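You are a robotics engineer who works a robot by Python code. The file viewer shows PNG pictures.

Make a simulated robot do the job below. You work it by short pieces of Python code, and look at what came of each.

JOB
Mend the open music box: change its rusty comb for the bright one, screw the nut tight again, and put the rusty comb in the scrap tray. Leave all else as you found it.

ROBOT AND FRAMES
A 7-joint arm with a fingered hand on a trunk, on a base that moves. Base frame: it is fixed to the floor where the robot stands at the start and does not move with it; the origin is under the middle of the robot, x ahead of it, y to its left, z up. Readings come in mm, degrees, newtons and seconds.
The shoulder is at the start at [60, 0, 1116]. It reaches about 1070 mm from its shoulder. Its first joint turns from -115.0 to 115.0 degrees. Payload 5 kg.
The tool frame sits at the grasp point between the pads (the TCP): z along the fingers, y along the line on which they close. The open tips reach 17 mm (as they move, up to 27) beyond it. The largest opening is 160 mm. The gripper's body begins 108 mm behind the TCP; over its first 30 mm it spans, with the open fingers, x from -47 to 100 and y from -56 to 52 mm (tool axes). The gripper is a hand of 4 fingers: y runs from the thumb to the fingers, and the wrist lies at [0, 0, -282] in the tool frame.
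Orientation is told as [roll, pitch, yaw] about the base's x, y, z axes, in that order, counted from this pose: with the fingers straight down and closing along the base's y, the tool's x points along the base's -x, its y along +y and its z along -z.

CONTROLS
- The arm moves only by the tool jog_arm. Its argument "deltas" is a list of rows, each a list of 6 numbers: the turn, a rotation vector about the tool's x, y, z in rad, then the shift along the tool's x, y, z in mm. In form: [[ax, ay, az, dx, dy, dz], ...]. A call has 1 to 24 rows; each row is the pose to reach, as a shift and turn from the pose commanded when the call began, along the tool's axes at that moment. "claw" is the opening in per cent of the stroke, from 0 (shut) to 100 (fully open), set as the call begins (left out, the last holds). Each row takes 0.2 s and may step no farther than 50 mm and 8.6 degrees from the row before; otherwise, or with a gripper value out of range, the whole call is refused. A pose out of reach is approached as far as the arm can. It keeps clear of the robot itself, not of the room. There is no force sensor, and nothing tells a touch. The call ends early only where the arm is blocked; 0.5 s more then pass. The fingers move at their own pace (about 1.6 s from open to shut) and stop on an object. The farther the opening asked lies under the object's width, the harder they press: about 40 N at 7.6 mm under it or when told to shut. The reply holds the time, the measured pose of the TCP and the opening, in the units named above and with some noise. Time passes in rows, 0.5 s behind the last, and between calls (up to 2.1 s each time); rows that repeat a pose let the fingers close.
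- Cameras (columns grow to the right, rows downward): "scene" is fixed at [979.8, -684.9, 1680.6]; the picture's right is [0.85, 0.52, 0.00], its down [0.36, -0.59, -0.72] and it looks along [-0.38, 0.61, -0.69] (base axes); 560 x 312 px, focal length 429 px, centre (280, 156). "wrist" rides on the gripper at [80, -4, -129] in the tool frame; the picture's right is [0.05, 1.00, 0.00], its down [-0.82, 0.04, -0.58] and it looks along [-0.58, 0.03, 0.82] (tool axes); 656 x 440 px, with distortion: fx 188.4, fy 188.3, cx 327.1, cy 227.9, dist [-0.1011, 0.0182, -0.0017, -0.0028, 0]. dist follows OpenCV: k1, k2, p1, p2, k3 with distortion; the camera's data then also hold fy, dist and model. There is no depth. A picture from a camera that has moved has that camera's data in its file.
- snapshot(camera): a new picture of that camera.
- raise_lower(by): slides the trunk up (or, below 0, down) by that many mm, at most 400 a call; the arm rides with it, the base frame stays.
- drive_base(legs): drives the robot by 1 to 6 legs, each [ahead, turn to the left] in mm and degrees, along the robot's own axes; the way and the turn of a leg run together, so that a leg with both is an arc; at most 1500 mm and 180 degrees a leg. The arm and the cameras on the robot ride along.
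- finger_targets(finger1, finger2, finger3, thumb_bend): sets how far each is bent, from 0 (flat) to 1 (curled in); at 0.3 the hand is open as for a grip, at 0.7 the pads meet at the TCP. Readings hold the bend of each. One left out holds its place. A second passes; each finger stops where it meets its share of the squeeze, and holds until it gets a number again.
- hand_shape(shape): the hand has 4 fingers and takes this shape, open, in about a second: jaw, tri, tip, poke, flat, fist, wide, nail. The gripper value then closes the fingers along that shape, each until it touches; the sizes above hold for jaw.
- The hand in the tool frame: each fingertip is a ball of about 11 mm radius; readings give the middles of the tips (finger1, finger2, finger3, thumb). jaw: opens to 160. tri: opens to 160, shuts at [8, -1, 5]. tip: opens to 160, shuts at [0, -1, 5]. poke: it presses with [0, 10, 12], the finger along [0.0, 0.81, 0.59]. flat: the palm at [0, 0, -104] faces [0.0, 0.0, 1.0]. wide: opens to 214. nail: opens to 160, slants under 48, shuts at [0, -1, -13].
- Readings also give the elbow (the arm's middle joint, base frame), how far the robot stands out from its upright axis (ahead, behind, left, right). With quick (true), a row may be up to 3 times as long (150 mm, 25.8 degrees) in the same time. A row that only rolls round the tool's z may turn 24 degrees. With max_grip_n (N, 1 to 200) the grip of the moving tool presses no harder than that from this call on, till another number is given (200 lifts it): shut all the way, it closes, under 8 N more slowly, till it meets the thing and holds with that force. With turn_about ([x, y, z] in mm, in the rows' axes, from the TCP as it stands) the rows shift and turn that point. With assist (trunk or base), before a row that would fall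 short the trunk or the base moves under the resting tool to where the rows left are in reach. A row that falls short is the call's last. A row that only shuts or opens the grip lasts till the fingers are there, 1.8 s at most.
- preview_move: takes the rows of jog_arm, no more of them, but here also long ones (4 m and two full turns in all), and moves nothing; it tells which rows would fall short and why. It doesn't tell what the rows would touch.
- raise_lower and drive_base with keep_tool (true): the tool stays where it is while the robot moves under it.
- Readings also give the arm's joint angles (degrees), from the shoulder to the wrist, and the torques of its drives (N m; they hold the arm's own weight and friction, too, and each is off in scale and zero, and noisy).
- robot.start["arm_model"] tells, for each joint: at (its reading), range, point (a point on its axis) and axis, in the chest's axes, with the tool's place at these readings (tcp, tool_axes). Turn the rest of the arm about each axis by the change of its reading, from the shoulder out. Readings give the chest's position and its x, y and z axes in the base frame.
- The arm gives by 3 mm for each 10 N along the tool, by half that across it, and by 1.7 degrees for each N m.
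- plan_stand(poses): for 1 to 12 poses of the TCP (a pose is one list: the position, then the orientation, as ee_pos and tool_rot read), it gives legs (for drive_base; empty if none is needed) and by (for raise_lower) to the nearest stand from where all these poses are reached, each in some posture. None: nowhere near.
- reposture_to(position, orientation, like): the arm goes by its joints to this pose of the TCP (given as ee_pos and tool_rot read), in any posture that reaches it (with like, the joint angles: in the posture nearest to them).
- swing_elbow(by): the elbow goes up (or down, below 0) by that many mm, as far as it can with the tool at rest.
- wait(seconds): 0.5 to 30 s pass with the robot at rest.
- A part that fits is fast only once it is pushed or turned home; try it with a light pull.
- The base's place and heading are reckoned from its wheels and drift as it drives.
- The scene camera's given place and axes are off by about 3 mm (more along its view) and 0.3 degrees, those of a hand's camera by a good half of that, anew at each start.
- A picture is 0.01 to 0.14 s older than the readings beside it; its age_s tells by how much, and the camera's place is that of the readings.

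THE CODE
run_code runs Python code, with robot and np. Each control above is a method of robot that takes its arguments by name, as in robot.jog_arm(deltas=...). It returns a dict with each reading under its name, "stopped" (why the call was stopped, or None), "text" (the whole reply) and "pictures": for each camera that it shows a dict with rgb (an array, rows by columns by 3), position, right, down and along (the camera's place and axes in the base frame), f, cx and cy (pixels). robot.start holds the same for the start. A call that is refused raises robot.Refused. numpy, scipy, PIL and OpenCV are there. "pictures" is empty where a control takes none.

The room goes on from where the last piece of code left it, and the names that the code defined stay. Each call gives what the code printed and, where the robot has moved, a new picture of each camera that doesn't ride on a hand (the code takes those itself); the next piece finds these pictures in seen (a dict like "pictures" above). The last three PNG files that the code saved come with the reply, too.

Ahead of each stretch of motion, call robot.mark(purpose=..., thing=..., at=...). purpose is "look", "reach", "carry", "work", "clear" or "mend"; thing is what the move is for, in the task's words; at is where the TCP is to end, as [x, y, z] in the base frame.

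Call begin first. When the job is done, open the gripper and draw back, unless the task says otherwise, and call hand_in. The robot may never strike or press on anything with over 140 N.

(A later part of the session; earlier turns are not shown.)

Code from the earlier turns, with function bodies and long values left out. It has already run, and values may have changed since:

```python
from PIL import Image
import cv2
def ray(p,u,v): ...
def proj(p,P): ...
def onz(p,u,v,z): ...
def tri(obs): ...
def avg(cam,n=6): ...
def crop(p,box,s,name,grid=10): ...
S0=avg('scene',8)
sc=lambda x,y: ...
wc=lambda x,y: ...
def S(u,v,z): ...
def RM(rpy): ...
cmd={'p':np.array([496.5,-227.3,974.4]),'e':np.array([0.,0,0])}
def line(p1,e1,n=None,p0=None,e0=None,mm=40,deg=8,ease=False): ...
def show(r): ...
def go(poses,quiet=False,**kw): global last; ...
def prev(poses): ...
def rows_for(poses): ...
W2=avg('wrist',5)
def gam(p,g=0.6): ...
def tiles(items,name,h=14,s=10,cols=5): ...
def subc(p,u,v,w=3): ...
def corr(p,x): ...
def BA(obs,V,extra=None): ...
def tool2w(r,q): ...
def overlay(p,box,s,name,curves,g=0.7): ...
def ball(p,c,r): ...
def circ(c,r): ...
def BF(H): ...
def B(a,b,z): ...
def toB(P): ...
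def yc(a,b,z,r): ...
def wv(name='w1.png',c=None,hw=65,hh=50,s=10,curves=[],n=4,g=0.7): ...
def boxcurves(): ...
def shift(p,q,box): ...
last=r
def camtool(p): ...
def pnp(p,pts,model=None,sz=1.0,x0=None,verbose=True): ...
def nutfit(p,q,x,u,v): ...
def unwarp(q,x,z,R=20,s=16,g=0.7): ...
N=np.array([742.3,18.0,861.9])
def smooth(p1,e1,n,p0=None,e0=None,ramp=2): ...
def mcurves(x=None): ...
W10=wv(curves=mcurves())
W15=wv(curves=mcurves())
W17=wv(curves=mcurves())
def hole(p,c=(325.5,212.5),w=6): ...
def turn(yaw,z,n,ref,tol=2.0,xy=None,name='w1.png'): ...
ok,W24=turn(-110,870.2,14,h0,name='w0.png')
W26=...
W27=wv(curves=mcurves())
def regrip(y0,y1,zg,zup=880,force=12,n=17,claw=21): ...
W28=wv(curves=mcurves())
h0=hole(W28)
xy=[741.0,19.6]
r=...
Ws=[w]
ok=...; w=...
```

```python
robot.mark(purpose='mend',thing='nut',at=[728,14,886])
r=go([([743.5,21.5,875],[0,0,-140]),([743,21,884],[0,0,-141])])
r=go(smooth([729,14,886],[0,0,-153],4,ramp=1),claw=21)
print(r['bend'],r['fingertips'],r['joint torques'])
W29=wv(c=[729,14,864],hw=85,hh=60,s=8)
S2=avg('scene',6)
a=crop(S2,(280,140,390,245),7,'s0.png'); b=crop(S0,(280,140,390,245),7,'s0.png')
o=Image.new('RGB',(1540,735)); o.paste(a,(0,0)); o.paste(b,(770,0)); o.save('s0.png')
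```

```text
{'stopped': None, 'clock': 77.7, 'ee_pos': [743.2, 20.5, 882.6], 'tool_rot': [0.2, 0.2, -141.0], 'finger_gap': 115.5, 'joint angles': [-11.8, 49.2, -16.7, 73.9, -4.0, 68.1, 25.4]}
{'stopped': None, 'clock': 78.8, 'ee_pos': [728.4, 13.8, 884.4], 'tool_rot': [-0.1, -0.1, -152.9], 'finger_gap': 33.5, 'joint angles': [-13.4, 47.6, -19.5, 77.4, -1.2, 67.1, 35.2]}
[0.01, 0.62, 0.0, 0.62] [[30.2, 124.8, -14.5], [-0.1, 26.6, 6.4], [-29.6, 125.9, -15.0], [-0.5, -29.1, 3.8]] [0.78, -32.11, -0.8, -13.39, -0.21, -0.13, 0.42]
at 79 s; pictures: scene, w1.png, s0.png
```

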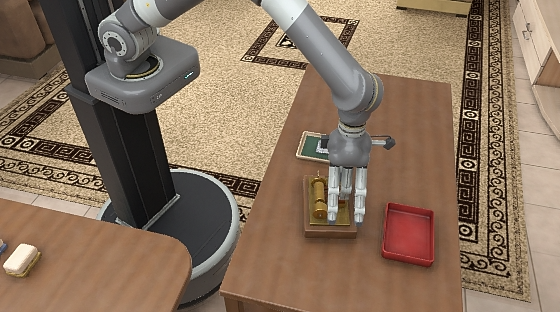

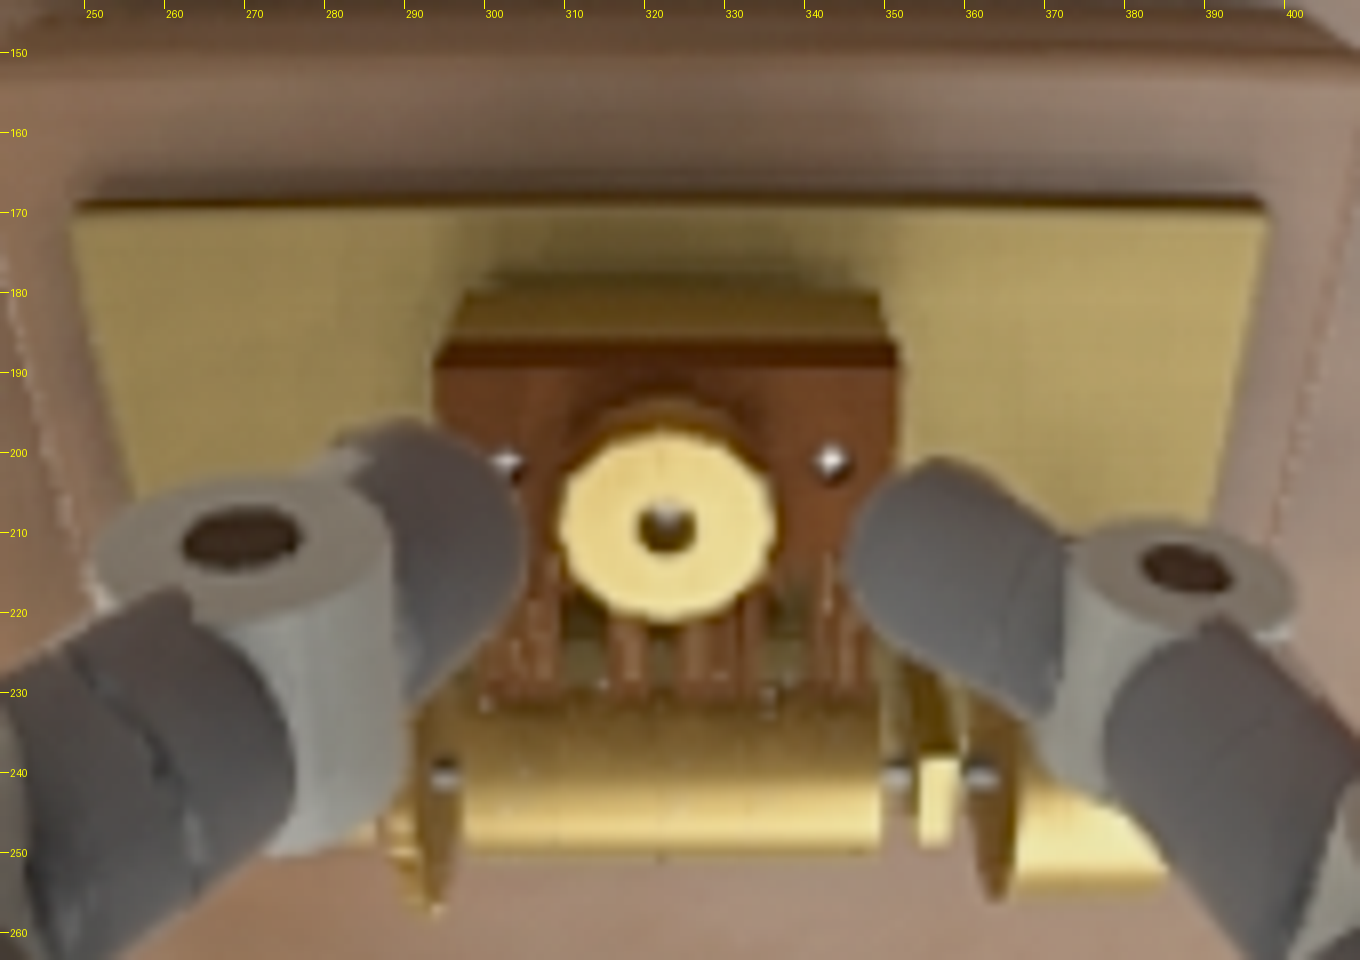

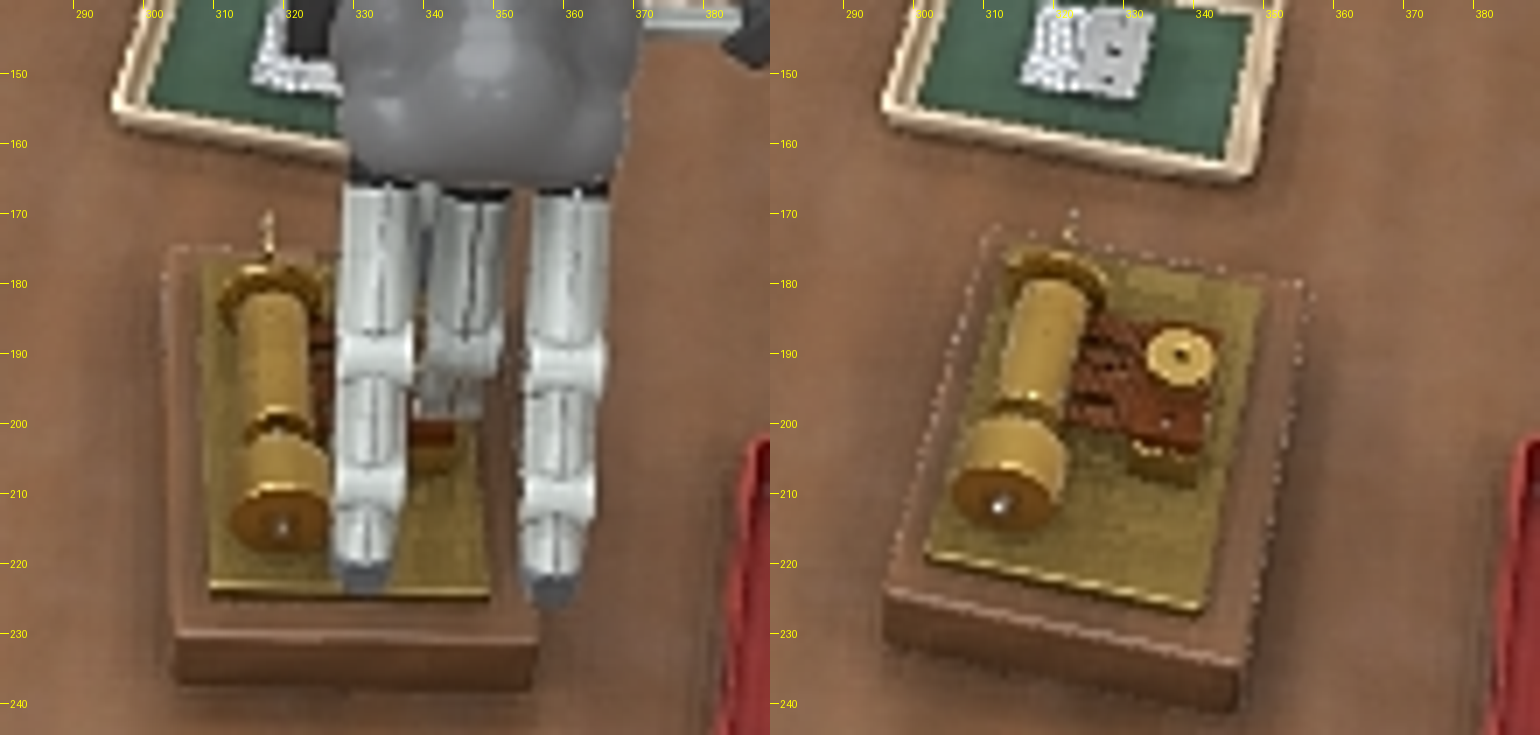

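```python
q,x=pnp(W29,dict(c1=(293.4,189.3),c2=(352.2,189.5),pA=(302.7,201.3),pB=(343.4,201.2),pl1=(248.2,170),pl2=(398.2,170.2)))
print(nutfit(W29,q,x,322.8,209.3))
print('centre',x[:2]+BF(x[3])[:2,:2]@[-25.7,0], 'was',np.array([723.3,9.2])+BF(17.3)[:2,:2]@[-25.7,0])
# history of nut height by the same method
q10,x10=pnp(W10,dict(c1=(295,183.3),c2=(355.6,185.2),pA=(304.1,196),pB=(345.7,197.2)),x0=[742,18,0,26]); print(nutfit(W10,q10,x10,324.7,203.9))
q2,x2=pnp(W2,dict(c1=(299.8,180.8),c2=(355.6,183.5),pA=(308.2,192.8),pB=(346.8,194.3),pl1=(256,161.4),pl2=(399.3,167.3)),x0=[723,9,0,17]); print(nutfit(W2,q2,x2,327.6,199.8))
```

```text
pnp [723.65  14.29   0.66  29.93] [ 0.1  0.   0.1 -0.   0.2 -0.1 -0.2  0.1 -0.1 -0.  -0.2 -0.1]
(np.float64(863.6233920575309), np.float64(0.07543718478775908))
centre [701.38   1.47] was [698.76   1.56]
pnp [742.47  18.04   0.46  26.26] [-0.  -0.  -0.1  0.   0.1 -0.  -0.   0. ]
(np.float64(862.4135701718513), np.float64(0.12940319561848526))
pnp [723.14   9.38  -0.36  17.38] [ 0.2  0.2  0.4 -0.2  0.1  0.1 -0.1  0.1 -0.3 -0.1 -0.3 -0. ]
(np.float64(861.540308726699), np.float64(0.01589676420987571))
at 79 s; pictures: none, as the robot has not moved
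```

```python
N[:]=[723.5,14.5,863.7]; H=29.9
def pinch(zg,yaw,force=12,n=4):
    tgt=np.array([N[0],N[1],zg]); pp=cmd['p'].copy()
    err=np.array(last['ee_pos'])-cmd['p']
    if abs(cmd['p'][2]-zg)>4:
        pp=tgt-0.6*err; r=go(smooth(pp,[0,0,yaw],n,ramp=1))
    err=np.array(last['ee_pos'])-tgt
    pp=pp-np.where(abs(err)>0.7,0.8*err,0)
    r=go([(pp,[0,0,yaw])]*3,claw=0,max_grip_n=force); print(r['bend'],r['fingertips'][1],r['fingertips'][3])
    return r
robot.mark(purpose='reach',thing='nut',at=[N[0],N[1],869])
r=pinch(869.0,-153)
W30=wv('w0.png',curves=mcurves()); h0=hole(W30); print(h0)
```

```text
{'stopped': None, 'clock': 80.0, 'ee_pos': [723.1, 13.7, 869.1], 'tool_rot': [0.0, -0.1, -152.8], 'finger_gap': 33.5, 'joint angles': [-13.5, 48.0, -19.2, 79.1, -0.2, 64.6, 35.7]}
{'stopped': None, 'clock': 81.9, 'ee_pos': [723.7, 13.9, 868.8], 'tool_rot': [0.0, -0.1, -152.8], 'finger_gap': 19.3, 'joint angles': [-13.6, 48.1, -19.2, 79.3, -0.1, 64.4, 35.9]}
[0.2, 0.65, 0.15, 0.65] [0.5, 21.3, 6.5] [0.1, -20.1, 2.4]
[327.24 213.58]
at 82 s; pictures: scene, w0.png
```

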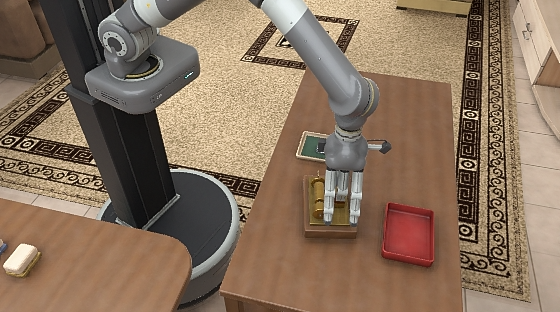

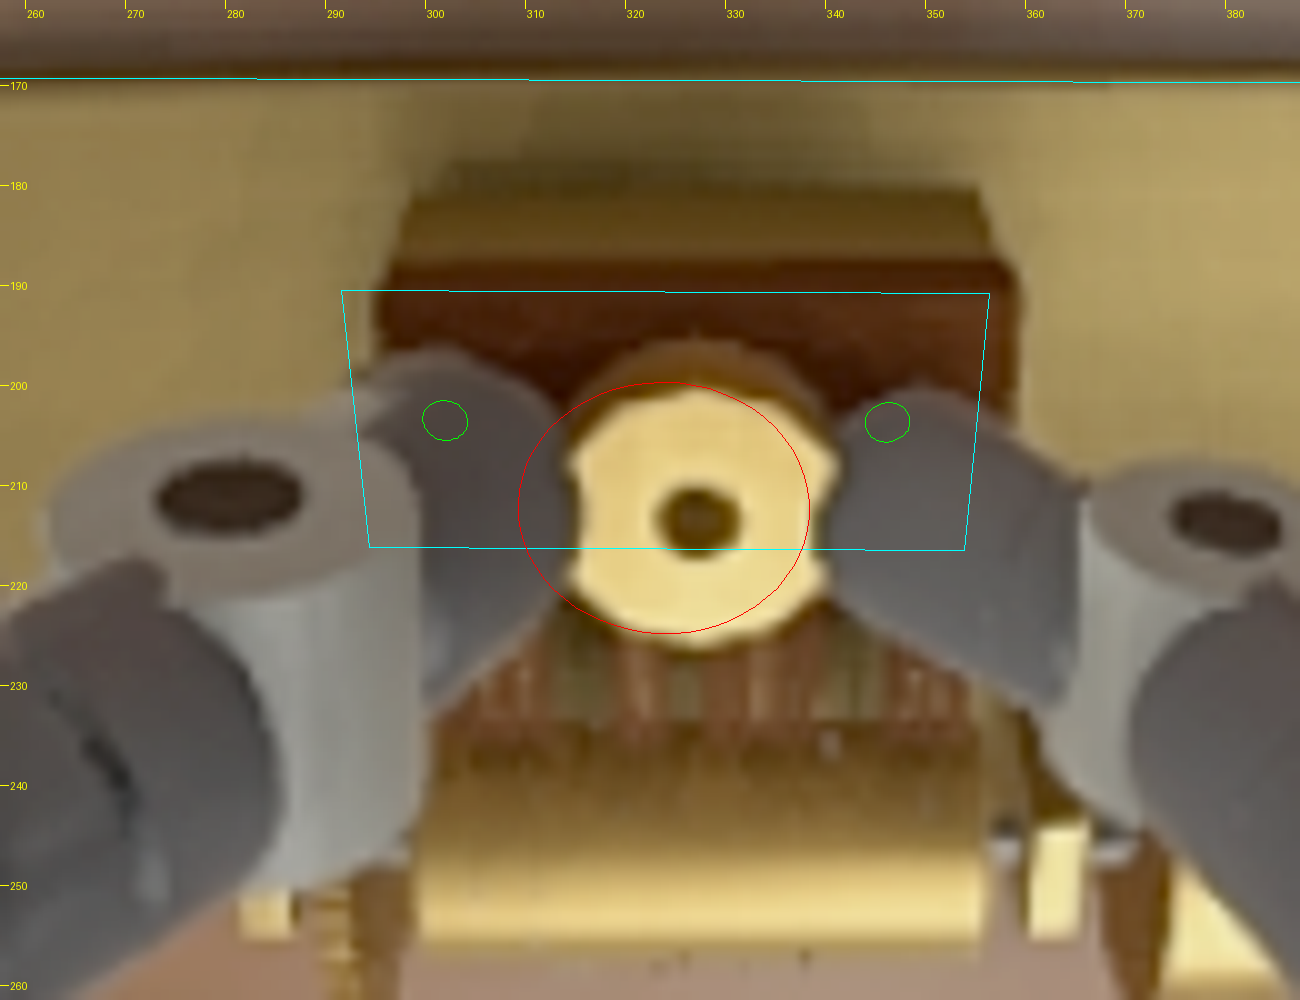

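```python
robot.mark(purpose='work',thing='nut',at=[723.9,13.7,872])
N[:2]=[723.9,13.7]; xy=[723.9,13.7]
ok,W31=turn(-70,870.3,14,h0,xy=xy,name='w0.png',tol=2.5)
if ok: ok,W32=turn(30,872.5,16,h0,xy=xy,tol=2.5)
print(ok)
```

```text
{'stopped': None, 'clock': 85.4, 'ee_pos': [723.2, 13.2, 868.5], 'tool_rot': [-0.1, 0.2, -70.0], 'finger_gap': 19.2, 'joint angles': [-0.9, 46.4, 0.3, 79.4, -17.2, 62.7, -35.6]}
[-0.2, 19.6, 6.1] [-0.2, -21.2, 3.9] [1.4, -32.22, 2.09, -13.0, -0.17, 0.22, 0.45]
hole [326.67 213.16]
{'stopped': None, 'clock': 88.9, 'ee_pos': [723.2, 13.1, 870.0], 'tool_rot': [0.1, 0.2, 30.1], 'finger_gap': 18.8, 'joint angles': [12.1, 48.4, 21.0, 78.9, -36.8, 65.4, -124.9]}
[-0.2, 19.6, 6.1] [-0.2, -21.2, 3.9] [0.57, -34.81, 6.26, -13.78, 0.07, 0.05, 0.39]
hole [326.52 212.67]
True
at 89 s; pictures: scene, w0.png, w1.png
```

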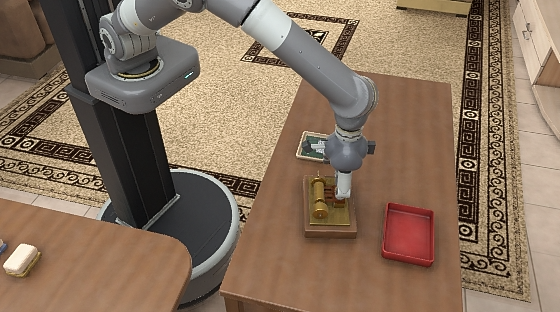

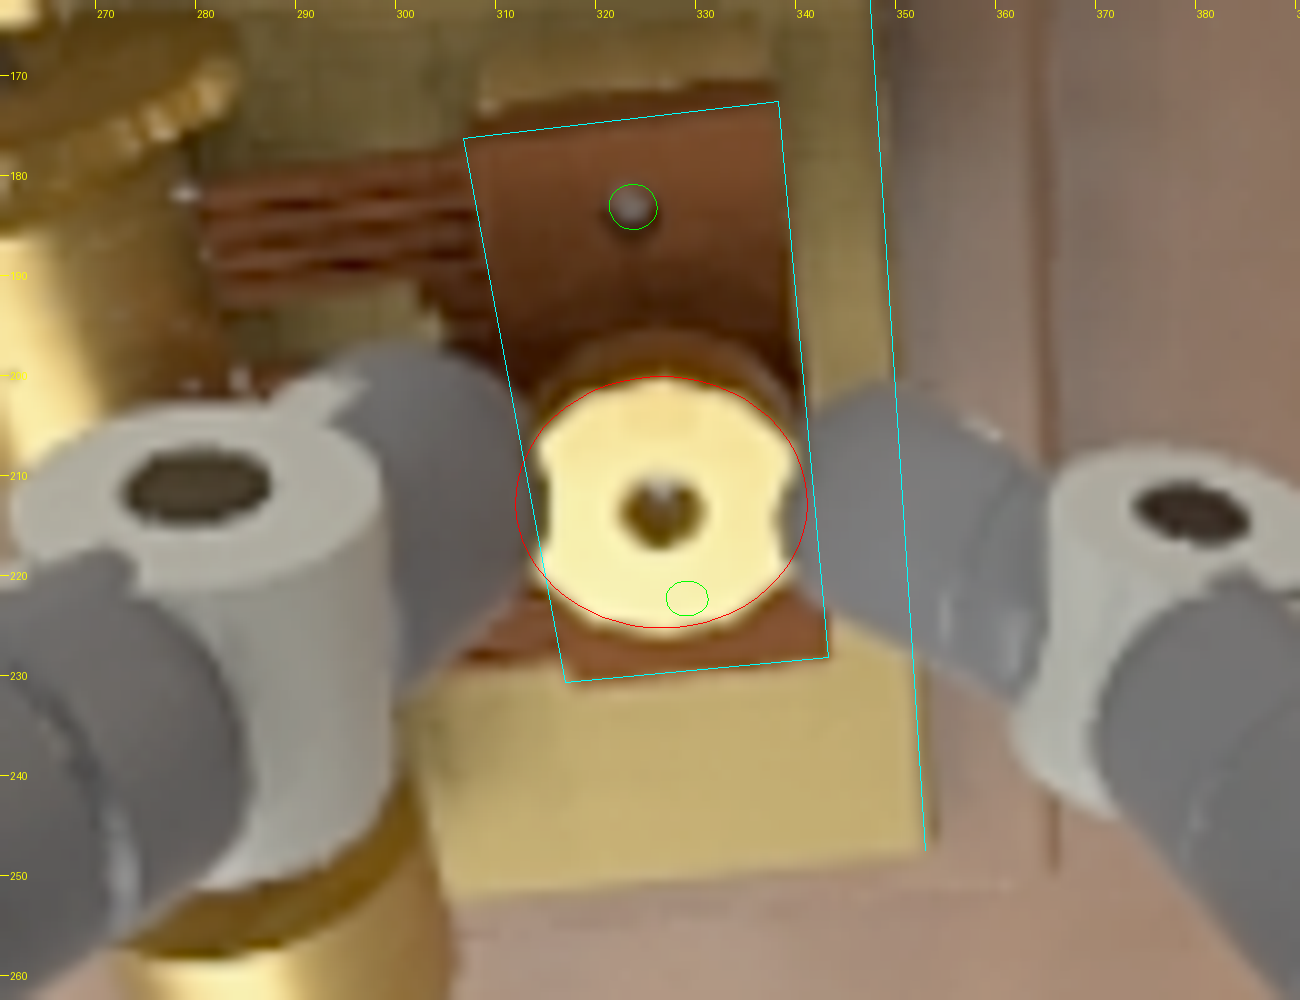

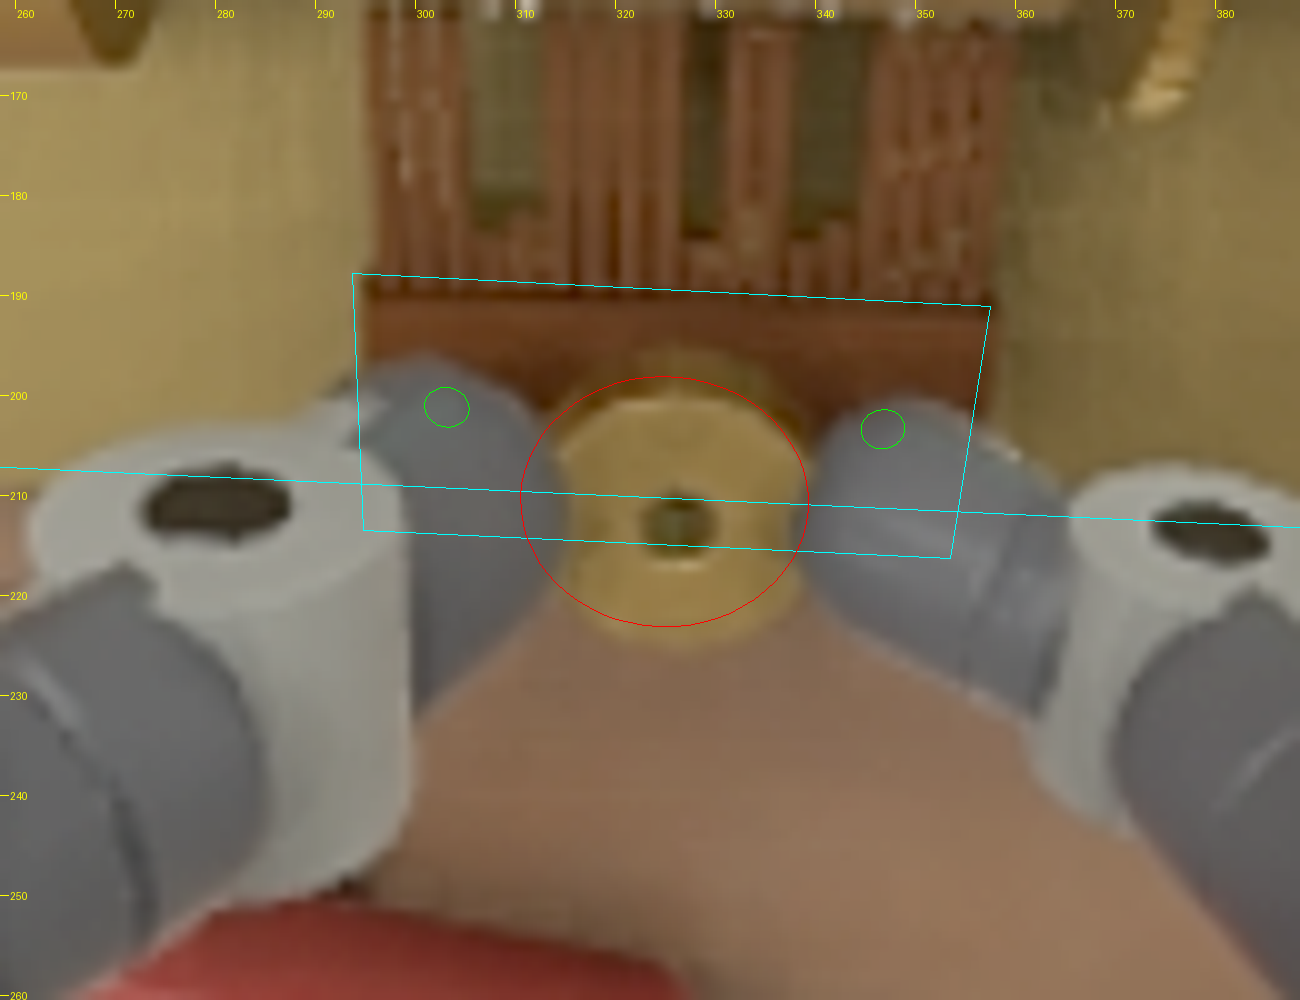

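```python
N[:]=[723.6,13.5,864.3]; xy=[723.7,13.6]
def rewind(y1,z,n=14,claw=21):
    robot.mark(purpose='reach',thing='nut',at=[N[0],N[1],z])
    y0=cmd['e'][2]
    P=[([N[0],N[1],z+0.5],[0,0,y0])]*2
    P+=smooth([N[0],N[1],z+0.5],[0,0,y1],n,p0=P[-1][0],e0=P[-1][1],ramp=2)
    return go(P,claw=claw)
def stroke_out(zg):
    global h0,Wa,Wb
    rewind(-153,zg+0.5); pinch(zg,-153)
    w=wv('w2.png',curves=mcurves()); h0=hole(w); print('h0',h0)
    if abs(h0[0]-326)>3 or not 210.5<h0[1]<216: return False
    robot.mark(purpose='work',thing='nut',at=[N[0],N[1],zg+3])
    ok,Wa=turn(-70,zg+1.3,13,h0,xy=xy,name='w0.png',tol=2.5)
    if ok: ok,Wb=turn(32,zg+3.8,16,h0,xy=xy,tol=2.5)
    return ok
print(stroke_out(869.2))
```

```text
{'stopped': None, 'clock': 92.6, 'ee_pos': [721.7, 14.6, 869.7], 'tool_rot': [0.1, -0.2, -153.2], 'finger_gap': 32.6, 'joint angles': [-13.3, 47.9, -18.8, 79.2, -0.9, 64.6, 36.3]}
{'stopped': None, 'clock': 94.3, 'ee_pos': [722.9, 12.8, 869.2], 'tool_rot': [0.1, -0.1, -152.9], 'finger_gap': 18.8, 'joint angles': [-13.0, 48.1, -18.7, 79.0, -0.8, 64.6, 36.0]}
[0.18, 0.66, 0.18, 0.65] [1.0, 18.1, 5.4] [0.2, -24.1, 3.4]
h0 [324.55 212.81]
{'stopped': None, 'clock': 97.3, 'ee_pos': [723.8, 12.9, 870.3], 'tool_rot': [0.3, 0.0, -70.0], 'finger_gap': 18.0, 'joint angles': [-0.6, 46.4, 0.9, 79.2, -17.6, 62.7, -35.4]}
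[1.1, 18.8, 6.5] [-0.4, -21.6, 4.7] [0.66, -32.7, 3.49, -12.4, 0.16, 0.28, 0.41]
hole [325.73 212.64]
{'stopped': None, 'clock': 101.0, 'ee_pos': [721.9, 14.0, 872.0], 'tool_rot': [0.0, 0.2, 32.1], 'finger_gap': 18.0, 'joint angles': [12.5, 48.2, 21.8, 79.3, -37.5, 65.2, -126.2]}
[1.1, 18.8, 6.5] [-0.4, -21.6, 4.7] [2.74, -32.88, 5.76, -12.61, -0.17, 0.58, 0.39]
hole [325.42 211.61]
True
at 101 s; pictures: scene, w2.png, w0.png, w1.png
```

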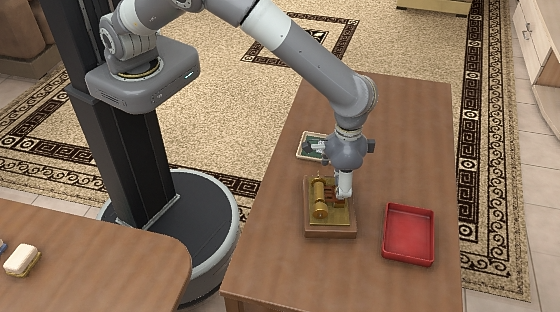

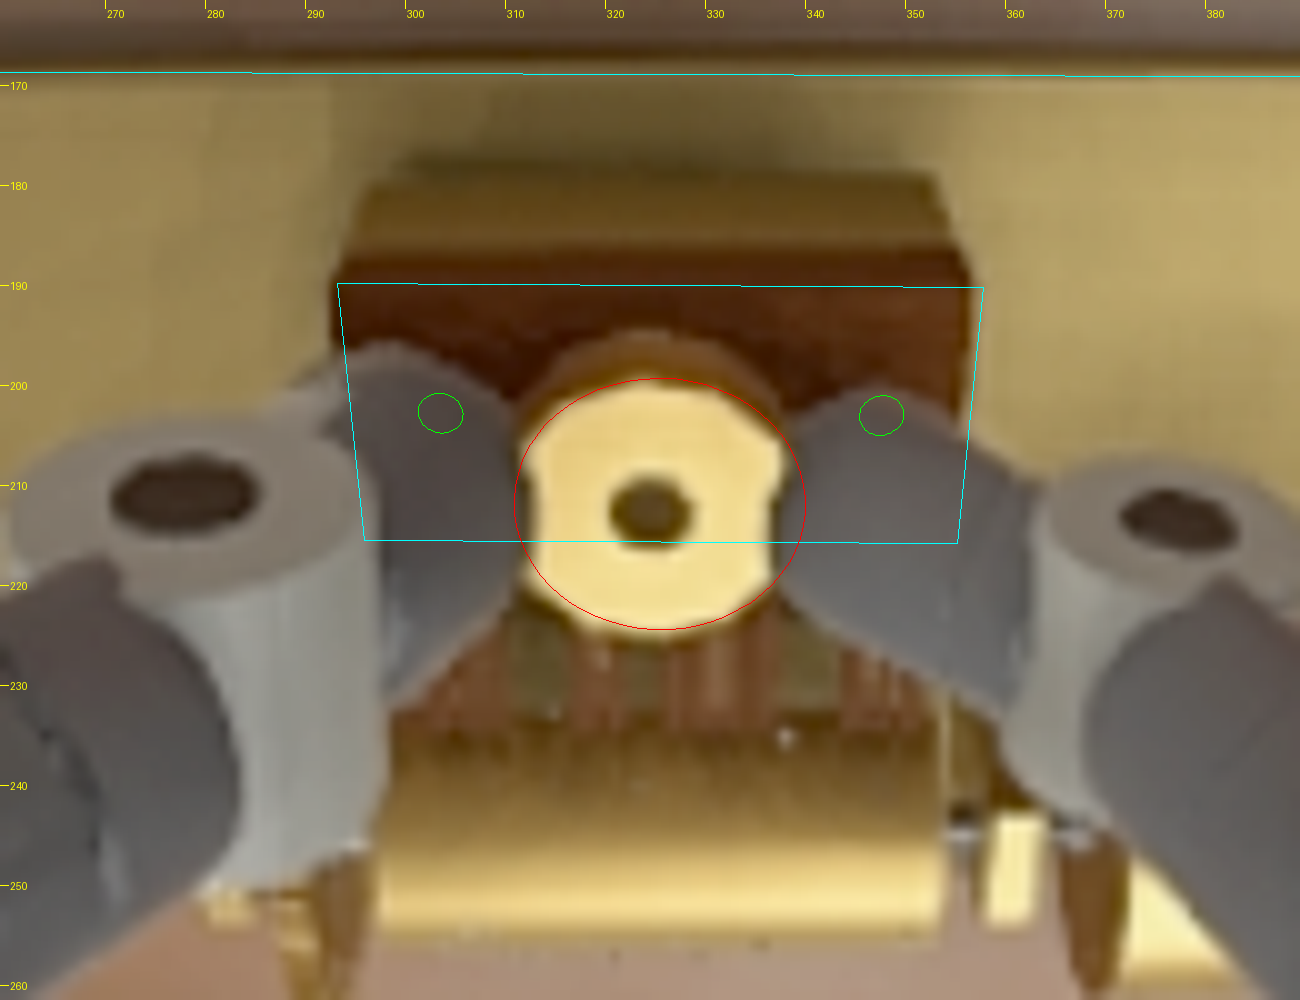

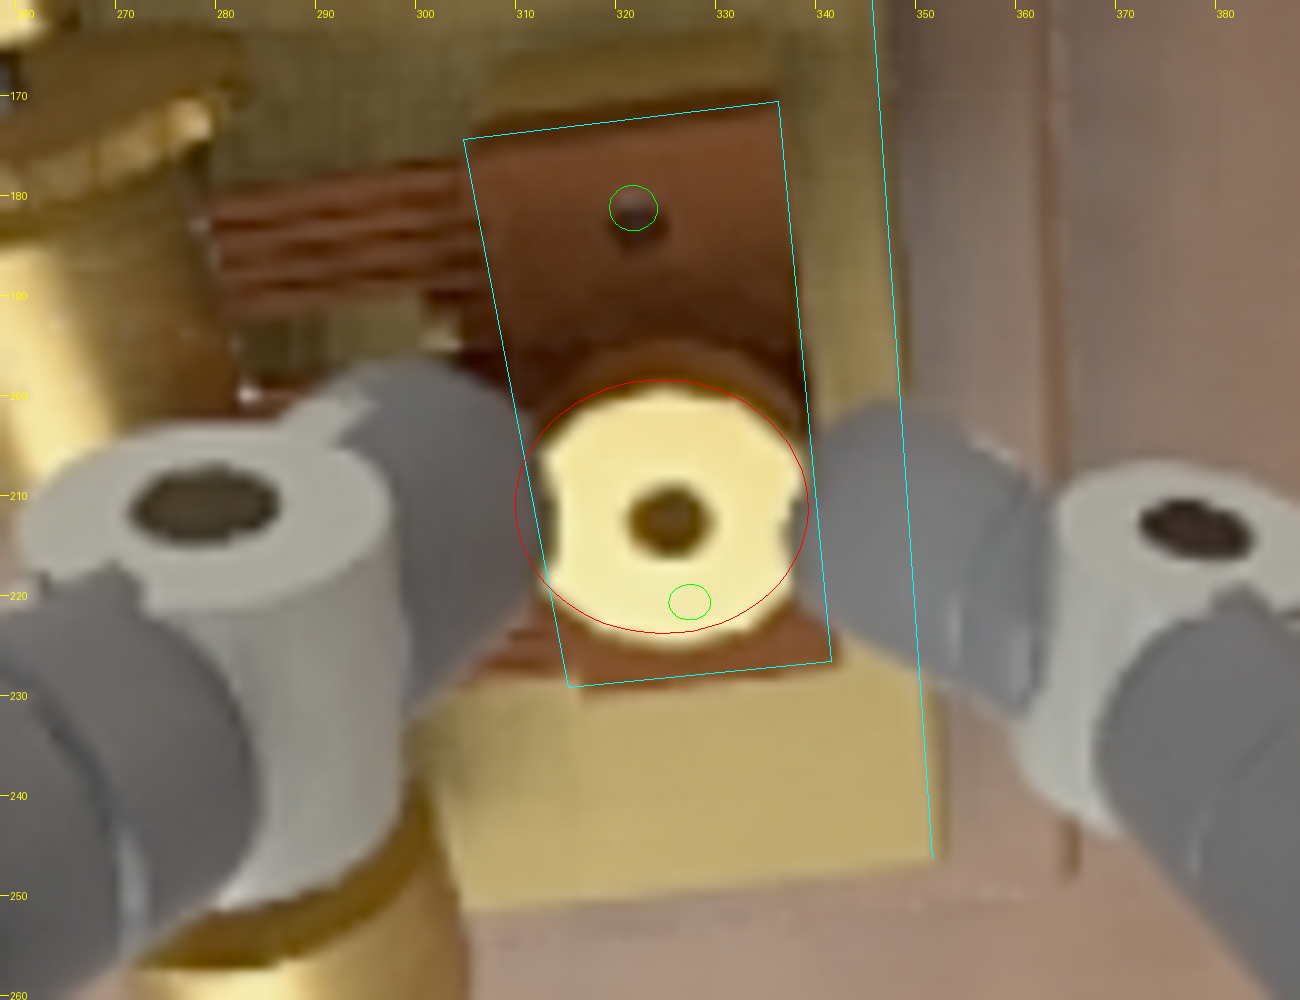

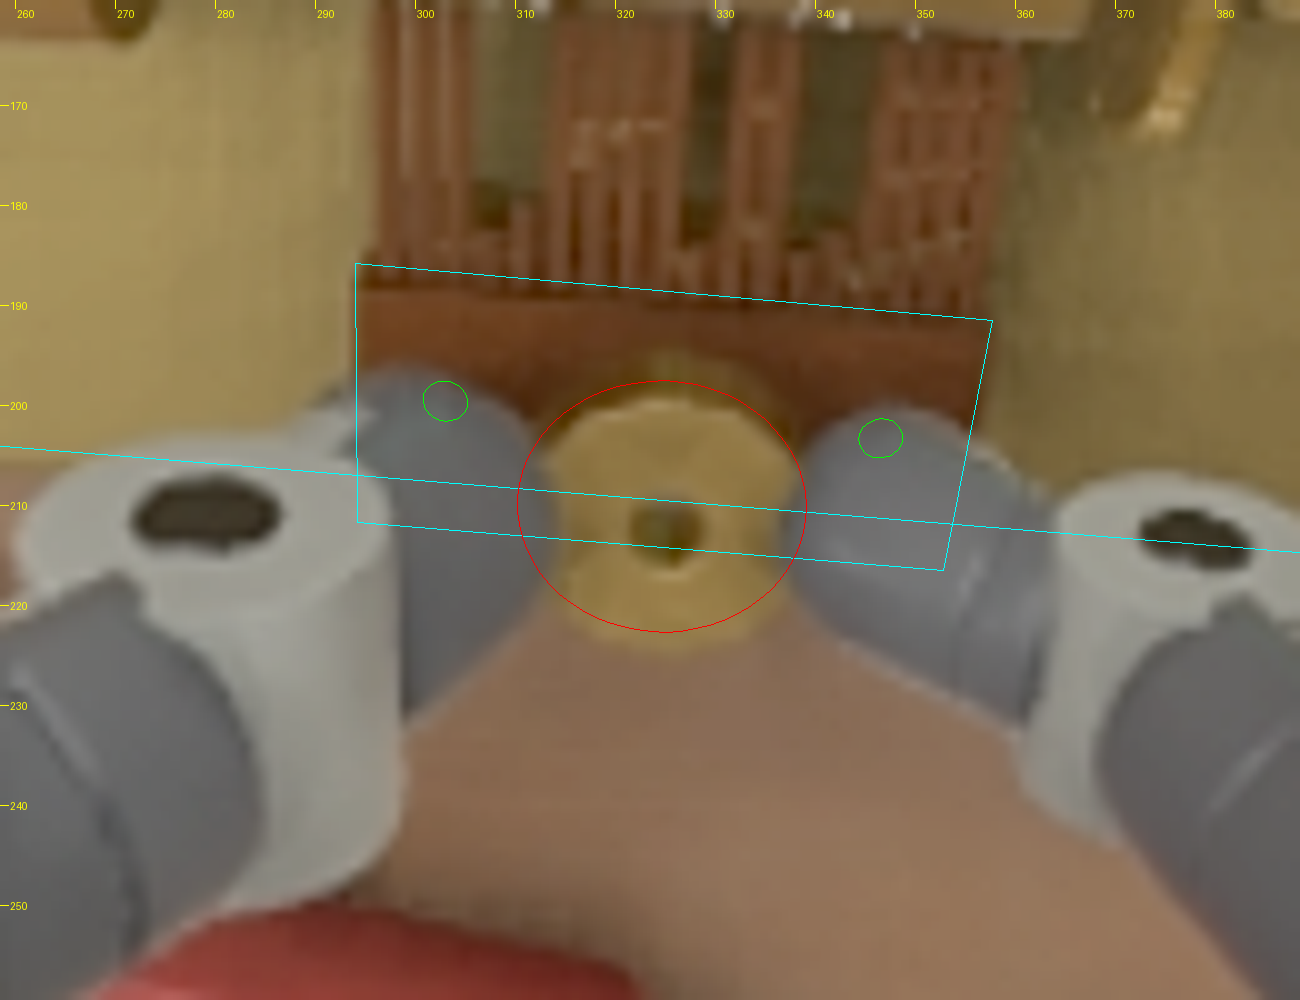

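```python
r=go([([723.4,13.7,874.8],[0,0,32])])
print(r['bend'],r['fingertips'],r['joint torques'])
W33=wv(curves=mcurves()); print(hole(W33))
try: print(shift(Wb,W33,(285,125,365,190)))
except Exception as e: print(e)
```

```text
{'stopped': None, 'clock': 101.6, 'ee_pos': [722.0, 12.8, 873.7], 'tool_rot': [-0.1, 0.1, 32.2], 'finger_gap': 18.2, 'joint angles': [12.6, 48.1, 21.8, 79.3, -37.5, 65.3, -126.4]}
[0.27, 0.66, 0.28, 0.65] [[30.4, 94.2, 3.6], [1.1, 18.8, 6.5], [-30.0, 93.4, 5.0], [-0.4, -21.6, 4.7]] [2.09, -34.02, 5.51, -12.93, -0.26, 0.53, 0.42]
[325.26 211.73]
(0.996, array([0.26, 0.26], dtype=float32))
at 102 s; pictures: scene, w1.png
```

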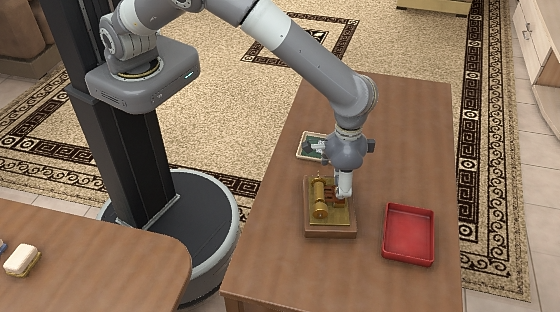

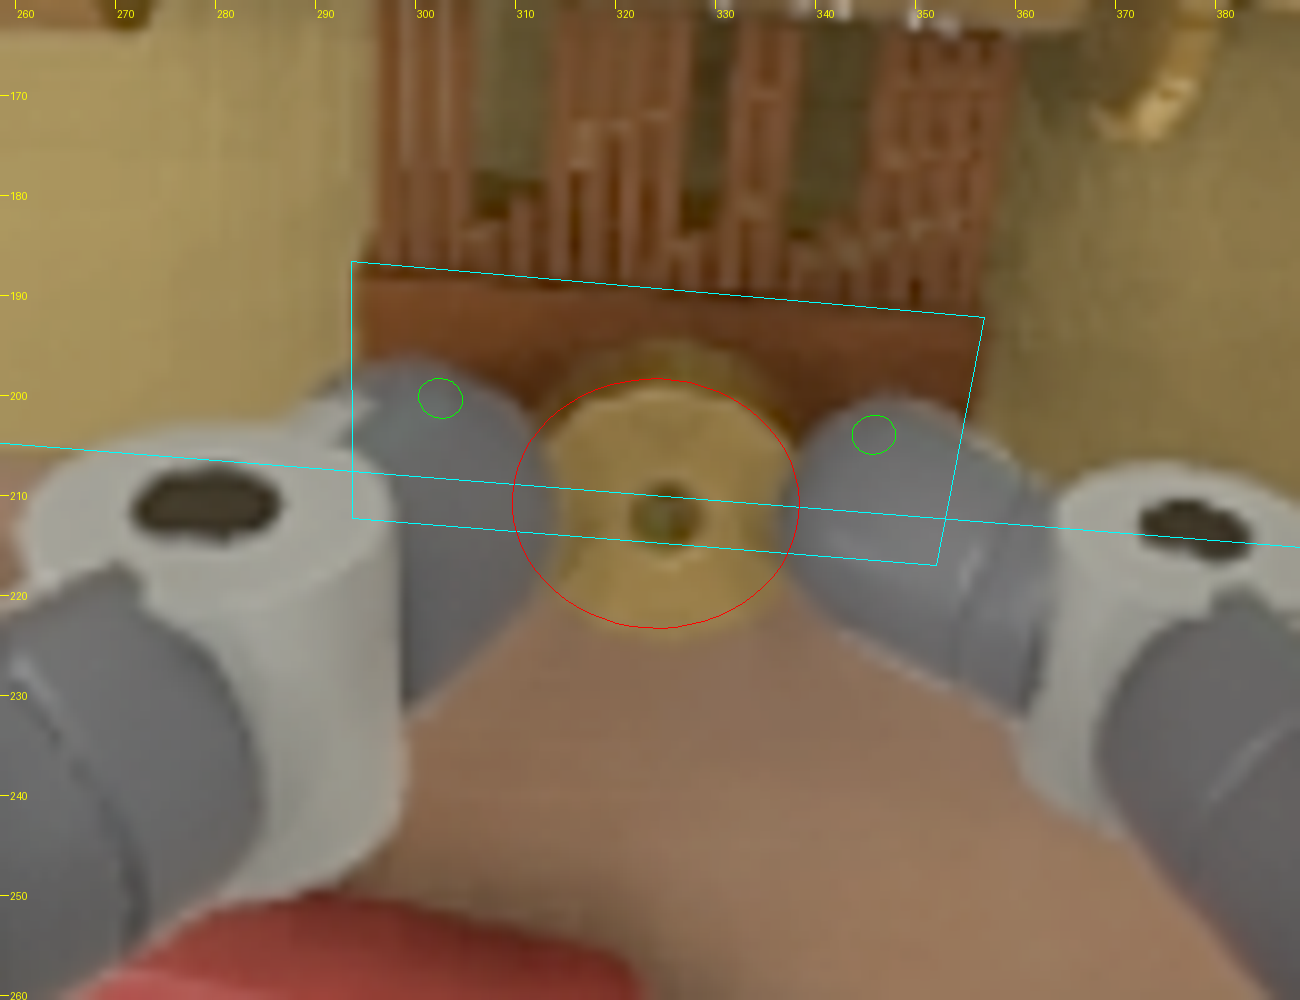

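```python
def ecc(p,q,box,init=(0,0),mode=cv2.MOTION_TRANSLATION):
    a=cv2.cvtColor(p['rgb'],cv2.COLOR_RGB2GRAY).astype(np.float32)[box[1]:box[3],box[0]:box[2]]
    b=cv2.cvtColor(q['rgb'],cv2.COLOR_RGB2GRAY).astype(np.float32)
    M0=np.array([[1,0,box[0]+init[0]],[0,1,box[1]+init[1]]],np.float32)
    cc,Mx=cv2.findTransformECC(a,b,M0,mode,(3,200,1e-6),None,3)
    c=np.array([(box[2]-box[0])/2,(box[3]-box[1])/2])
    return round(cc,3),Mx[:,:2]@c+Mx[:,2]-c-np.array(box[:2])
for nm,(a,b) in {'W31-Wa':(W31,Wa)}.items():
    print(nm,'near',ecc(a,b,(303,166,345,180)),'far',ecc(a,b,(312,227,350,234)),'nut top',ecc(a,b,(318,197,336,205)),'nut hole',ecc(a,b,(319,206,335,221)))
for nm,(a,b) in {'W15-W24':(W15,W24)}.items():
    print(nm,'near',ecc(a,b,(296,166,330,192)),'far',ecc(a,b,(325,225,345,234)),'nut top',ecc(a,b,(316,196,334,204)),'nut hole',ecc(a,b,(317,204,333,219)))
for nm,(a,b) in {'W32-Wb':(W32,Wb),'W17-W32':(W17,W32),'W32-W33':(W32,W33)}.items():
    print(nm,'comb',ecc(a,b,(304,178,348,194)),'nut hole',ecc(a,b,(318,205,334,221)),'bottom',ecc(a,b,(317,219,335,229)))
```

```text
W31-Wa near (0.888, array([-1.72, -1.28])) far (0.991, array([-1.18, -0.89])) nut top (0.996, array([-1.15, -0.92])) nut hole (0.992, array([-1.19, -1.16]))
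W15-W24 near (0.991, array([ 1.57, -0.3 ])) far (0.992, array([0.9 , 0.33])) nut top (0.998, array([1.5 , 0.04])) nut hole (0.981, array([ 1.63, -0.19]))
W32-Wb comb (0.828, array([ 0.1 , -1.12])) nut hole (0.983, array([-1.12, -0.28])) bottom (0.984, array([-0.78, -0.34]))
W17-W32 comb (0.863, array([ 1.36, -0.03])) nut hole (0.97, array([1.17, 0.59])) bottom (0.983, array([0.83, 0.78]))
W32-W33 comb (0.79, array([ 0.2, -1.3])) nut hole (0.983, array([-1.16, -0.77])) bottom (0.966, array([-0.83, -0.5 ]))
at 102 s; pictures: none, as the robot has not moved
```

```python
N[:]=[723.3,13.5,864.6]; xy=[723.4,13.6]
print(stroke_out(868.8))
```

```text
{'stopped': None, 'clock': 105.2, 'ee_pos': [722.7, 12.9, 869.4], 'tool_rot': [-0.3, -0.2, -153.0], 'finger_gap': 33.4, 'joint angles': [-13.7, 48.1, -19.8, 79.1, 0.2, 65.1, 35.2]}
{'stopped': None, 'clock': 107.1, 'ee_pos': [723.0, 12.5, 869.2], 'tool_rot': [-0.1, -0.1, -152.7], 'finger_gap': 19.0, 'joint angles': [-13.7, 48.1, -19.7, 79.1, 0.1, 65.0, 35.1]}
[0.2, 0.66, 0.2, 0.65] [-0.3, 18.8, 6.0] [0.0, -21.7, 4.2]
h0 [325.76 212.49]
{'stopped': None, 'clock': 110.1, 'ee_pos': [723.4, 13.6, 869.7], 'tool_rot': [0.3, -0.1, -69.9], 'finger_gap': 18.1, 'joint angles': [-1.3, 46.0, -0.2, 79.8, -16.8, 62.2, -35.7]}
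[0.1, 20.1, 6.5] [0.4, -20.9, 4.3] [-0.96, -32.17, 4.67, -11.17, 0.69, 1.15, 0.38]
hole [326.43 213.29]
{'stopped': None, 'clock': 113.5, 'ee_pos': [722.9, 13.9, 871.0], 'tool_rot': [0.2, 0.1, 31.9], 'finger_gap': 17.1, 'joint angles': [12.1, 48.1, 21.1, 79.1, -36.6, 65.3, -126.7]}
[-0.1, 19.6, 6.8] [-0.1, -22.1, 3.9] [1.68, -33.59, 5.81, -12.1, -0.12, 0.99, 0.43]
hole [325.11 212.2 ]
True
at 113 s; pictures: scene, w2.png, w0.png, w1.png
```

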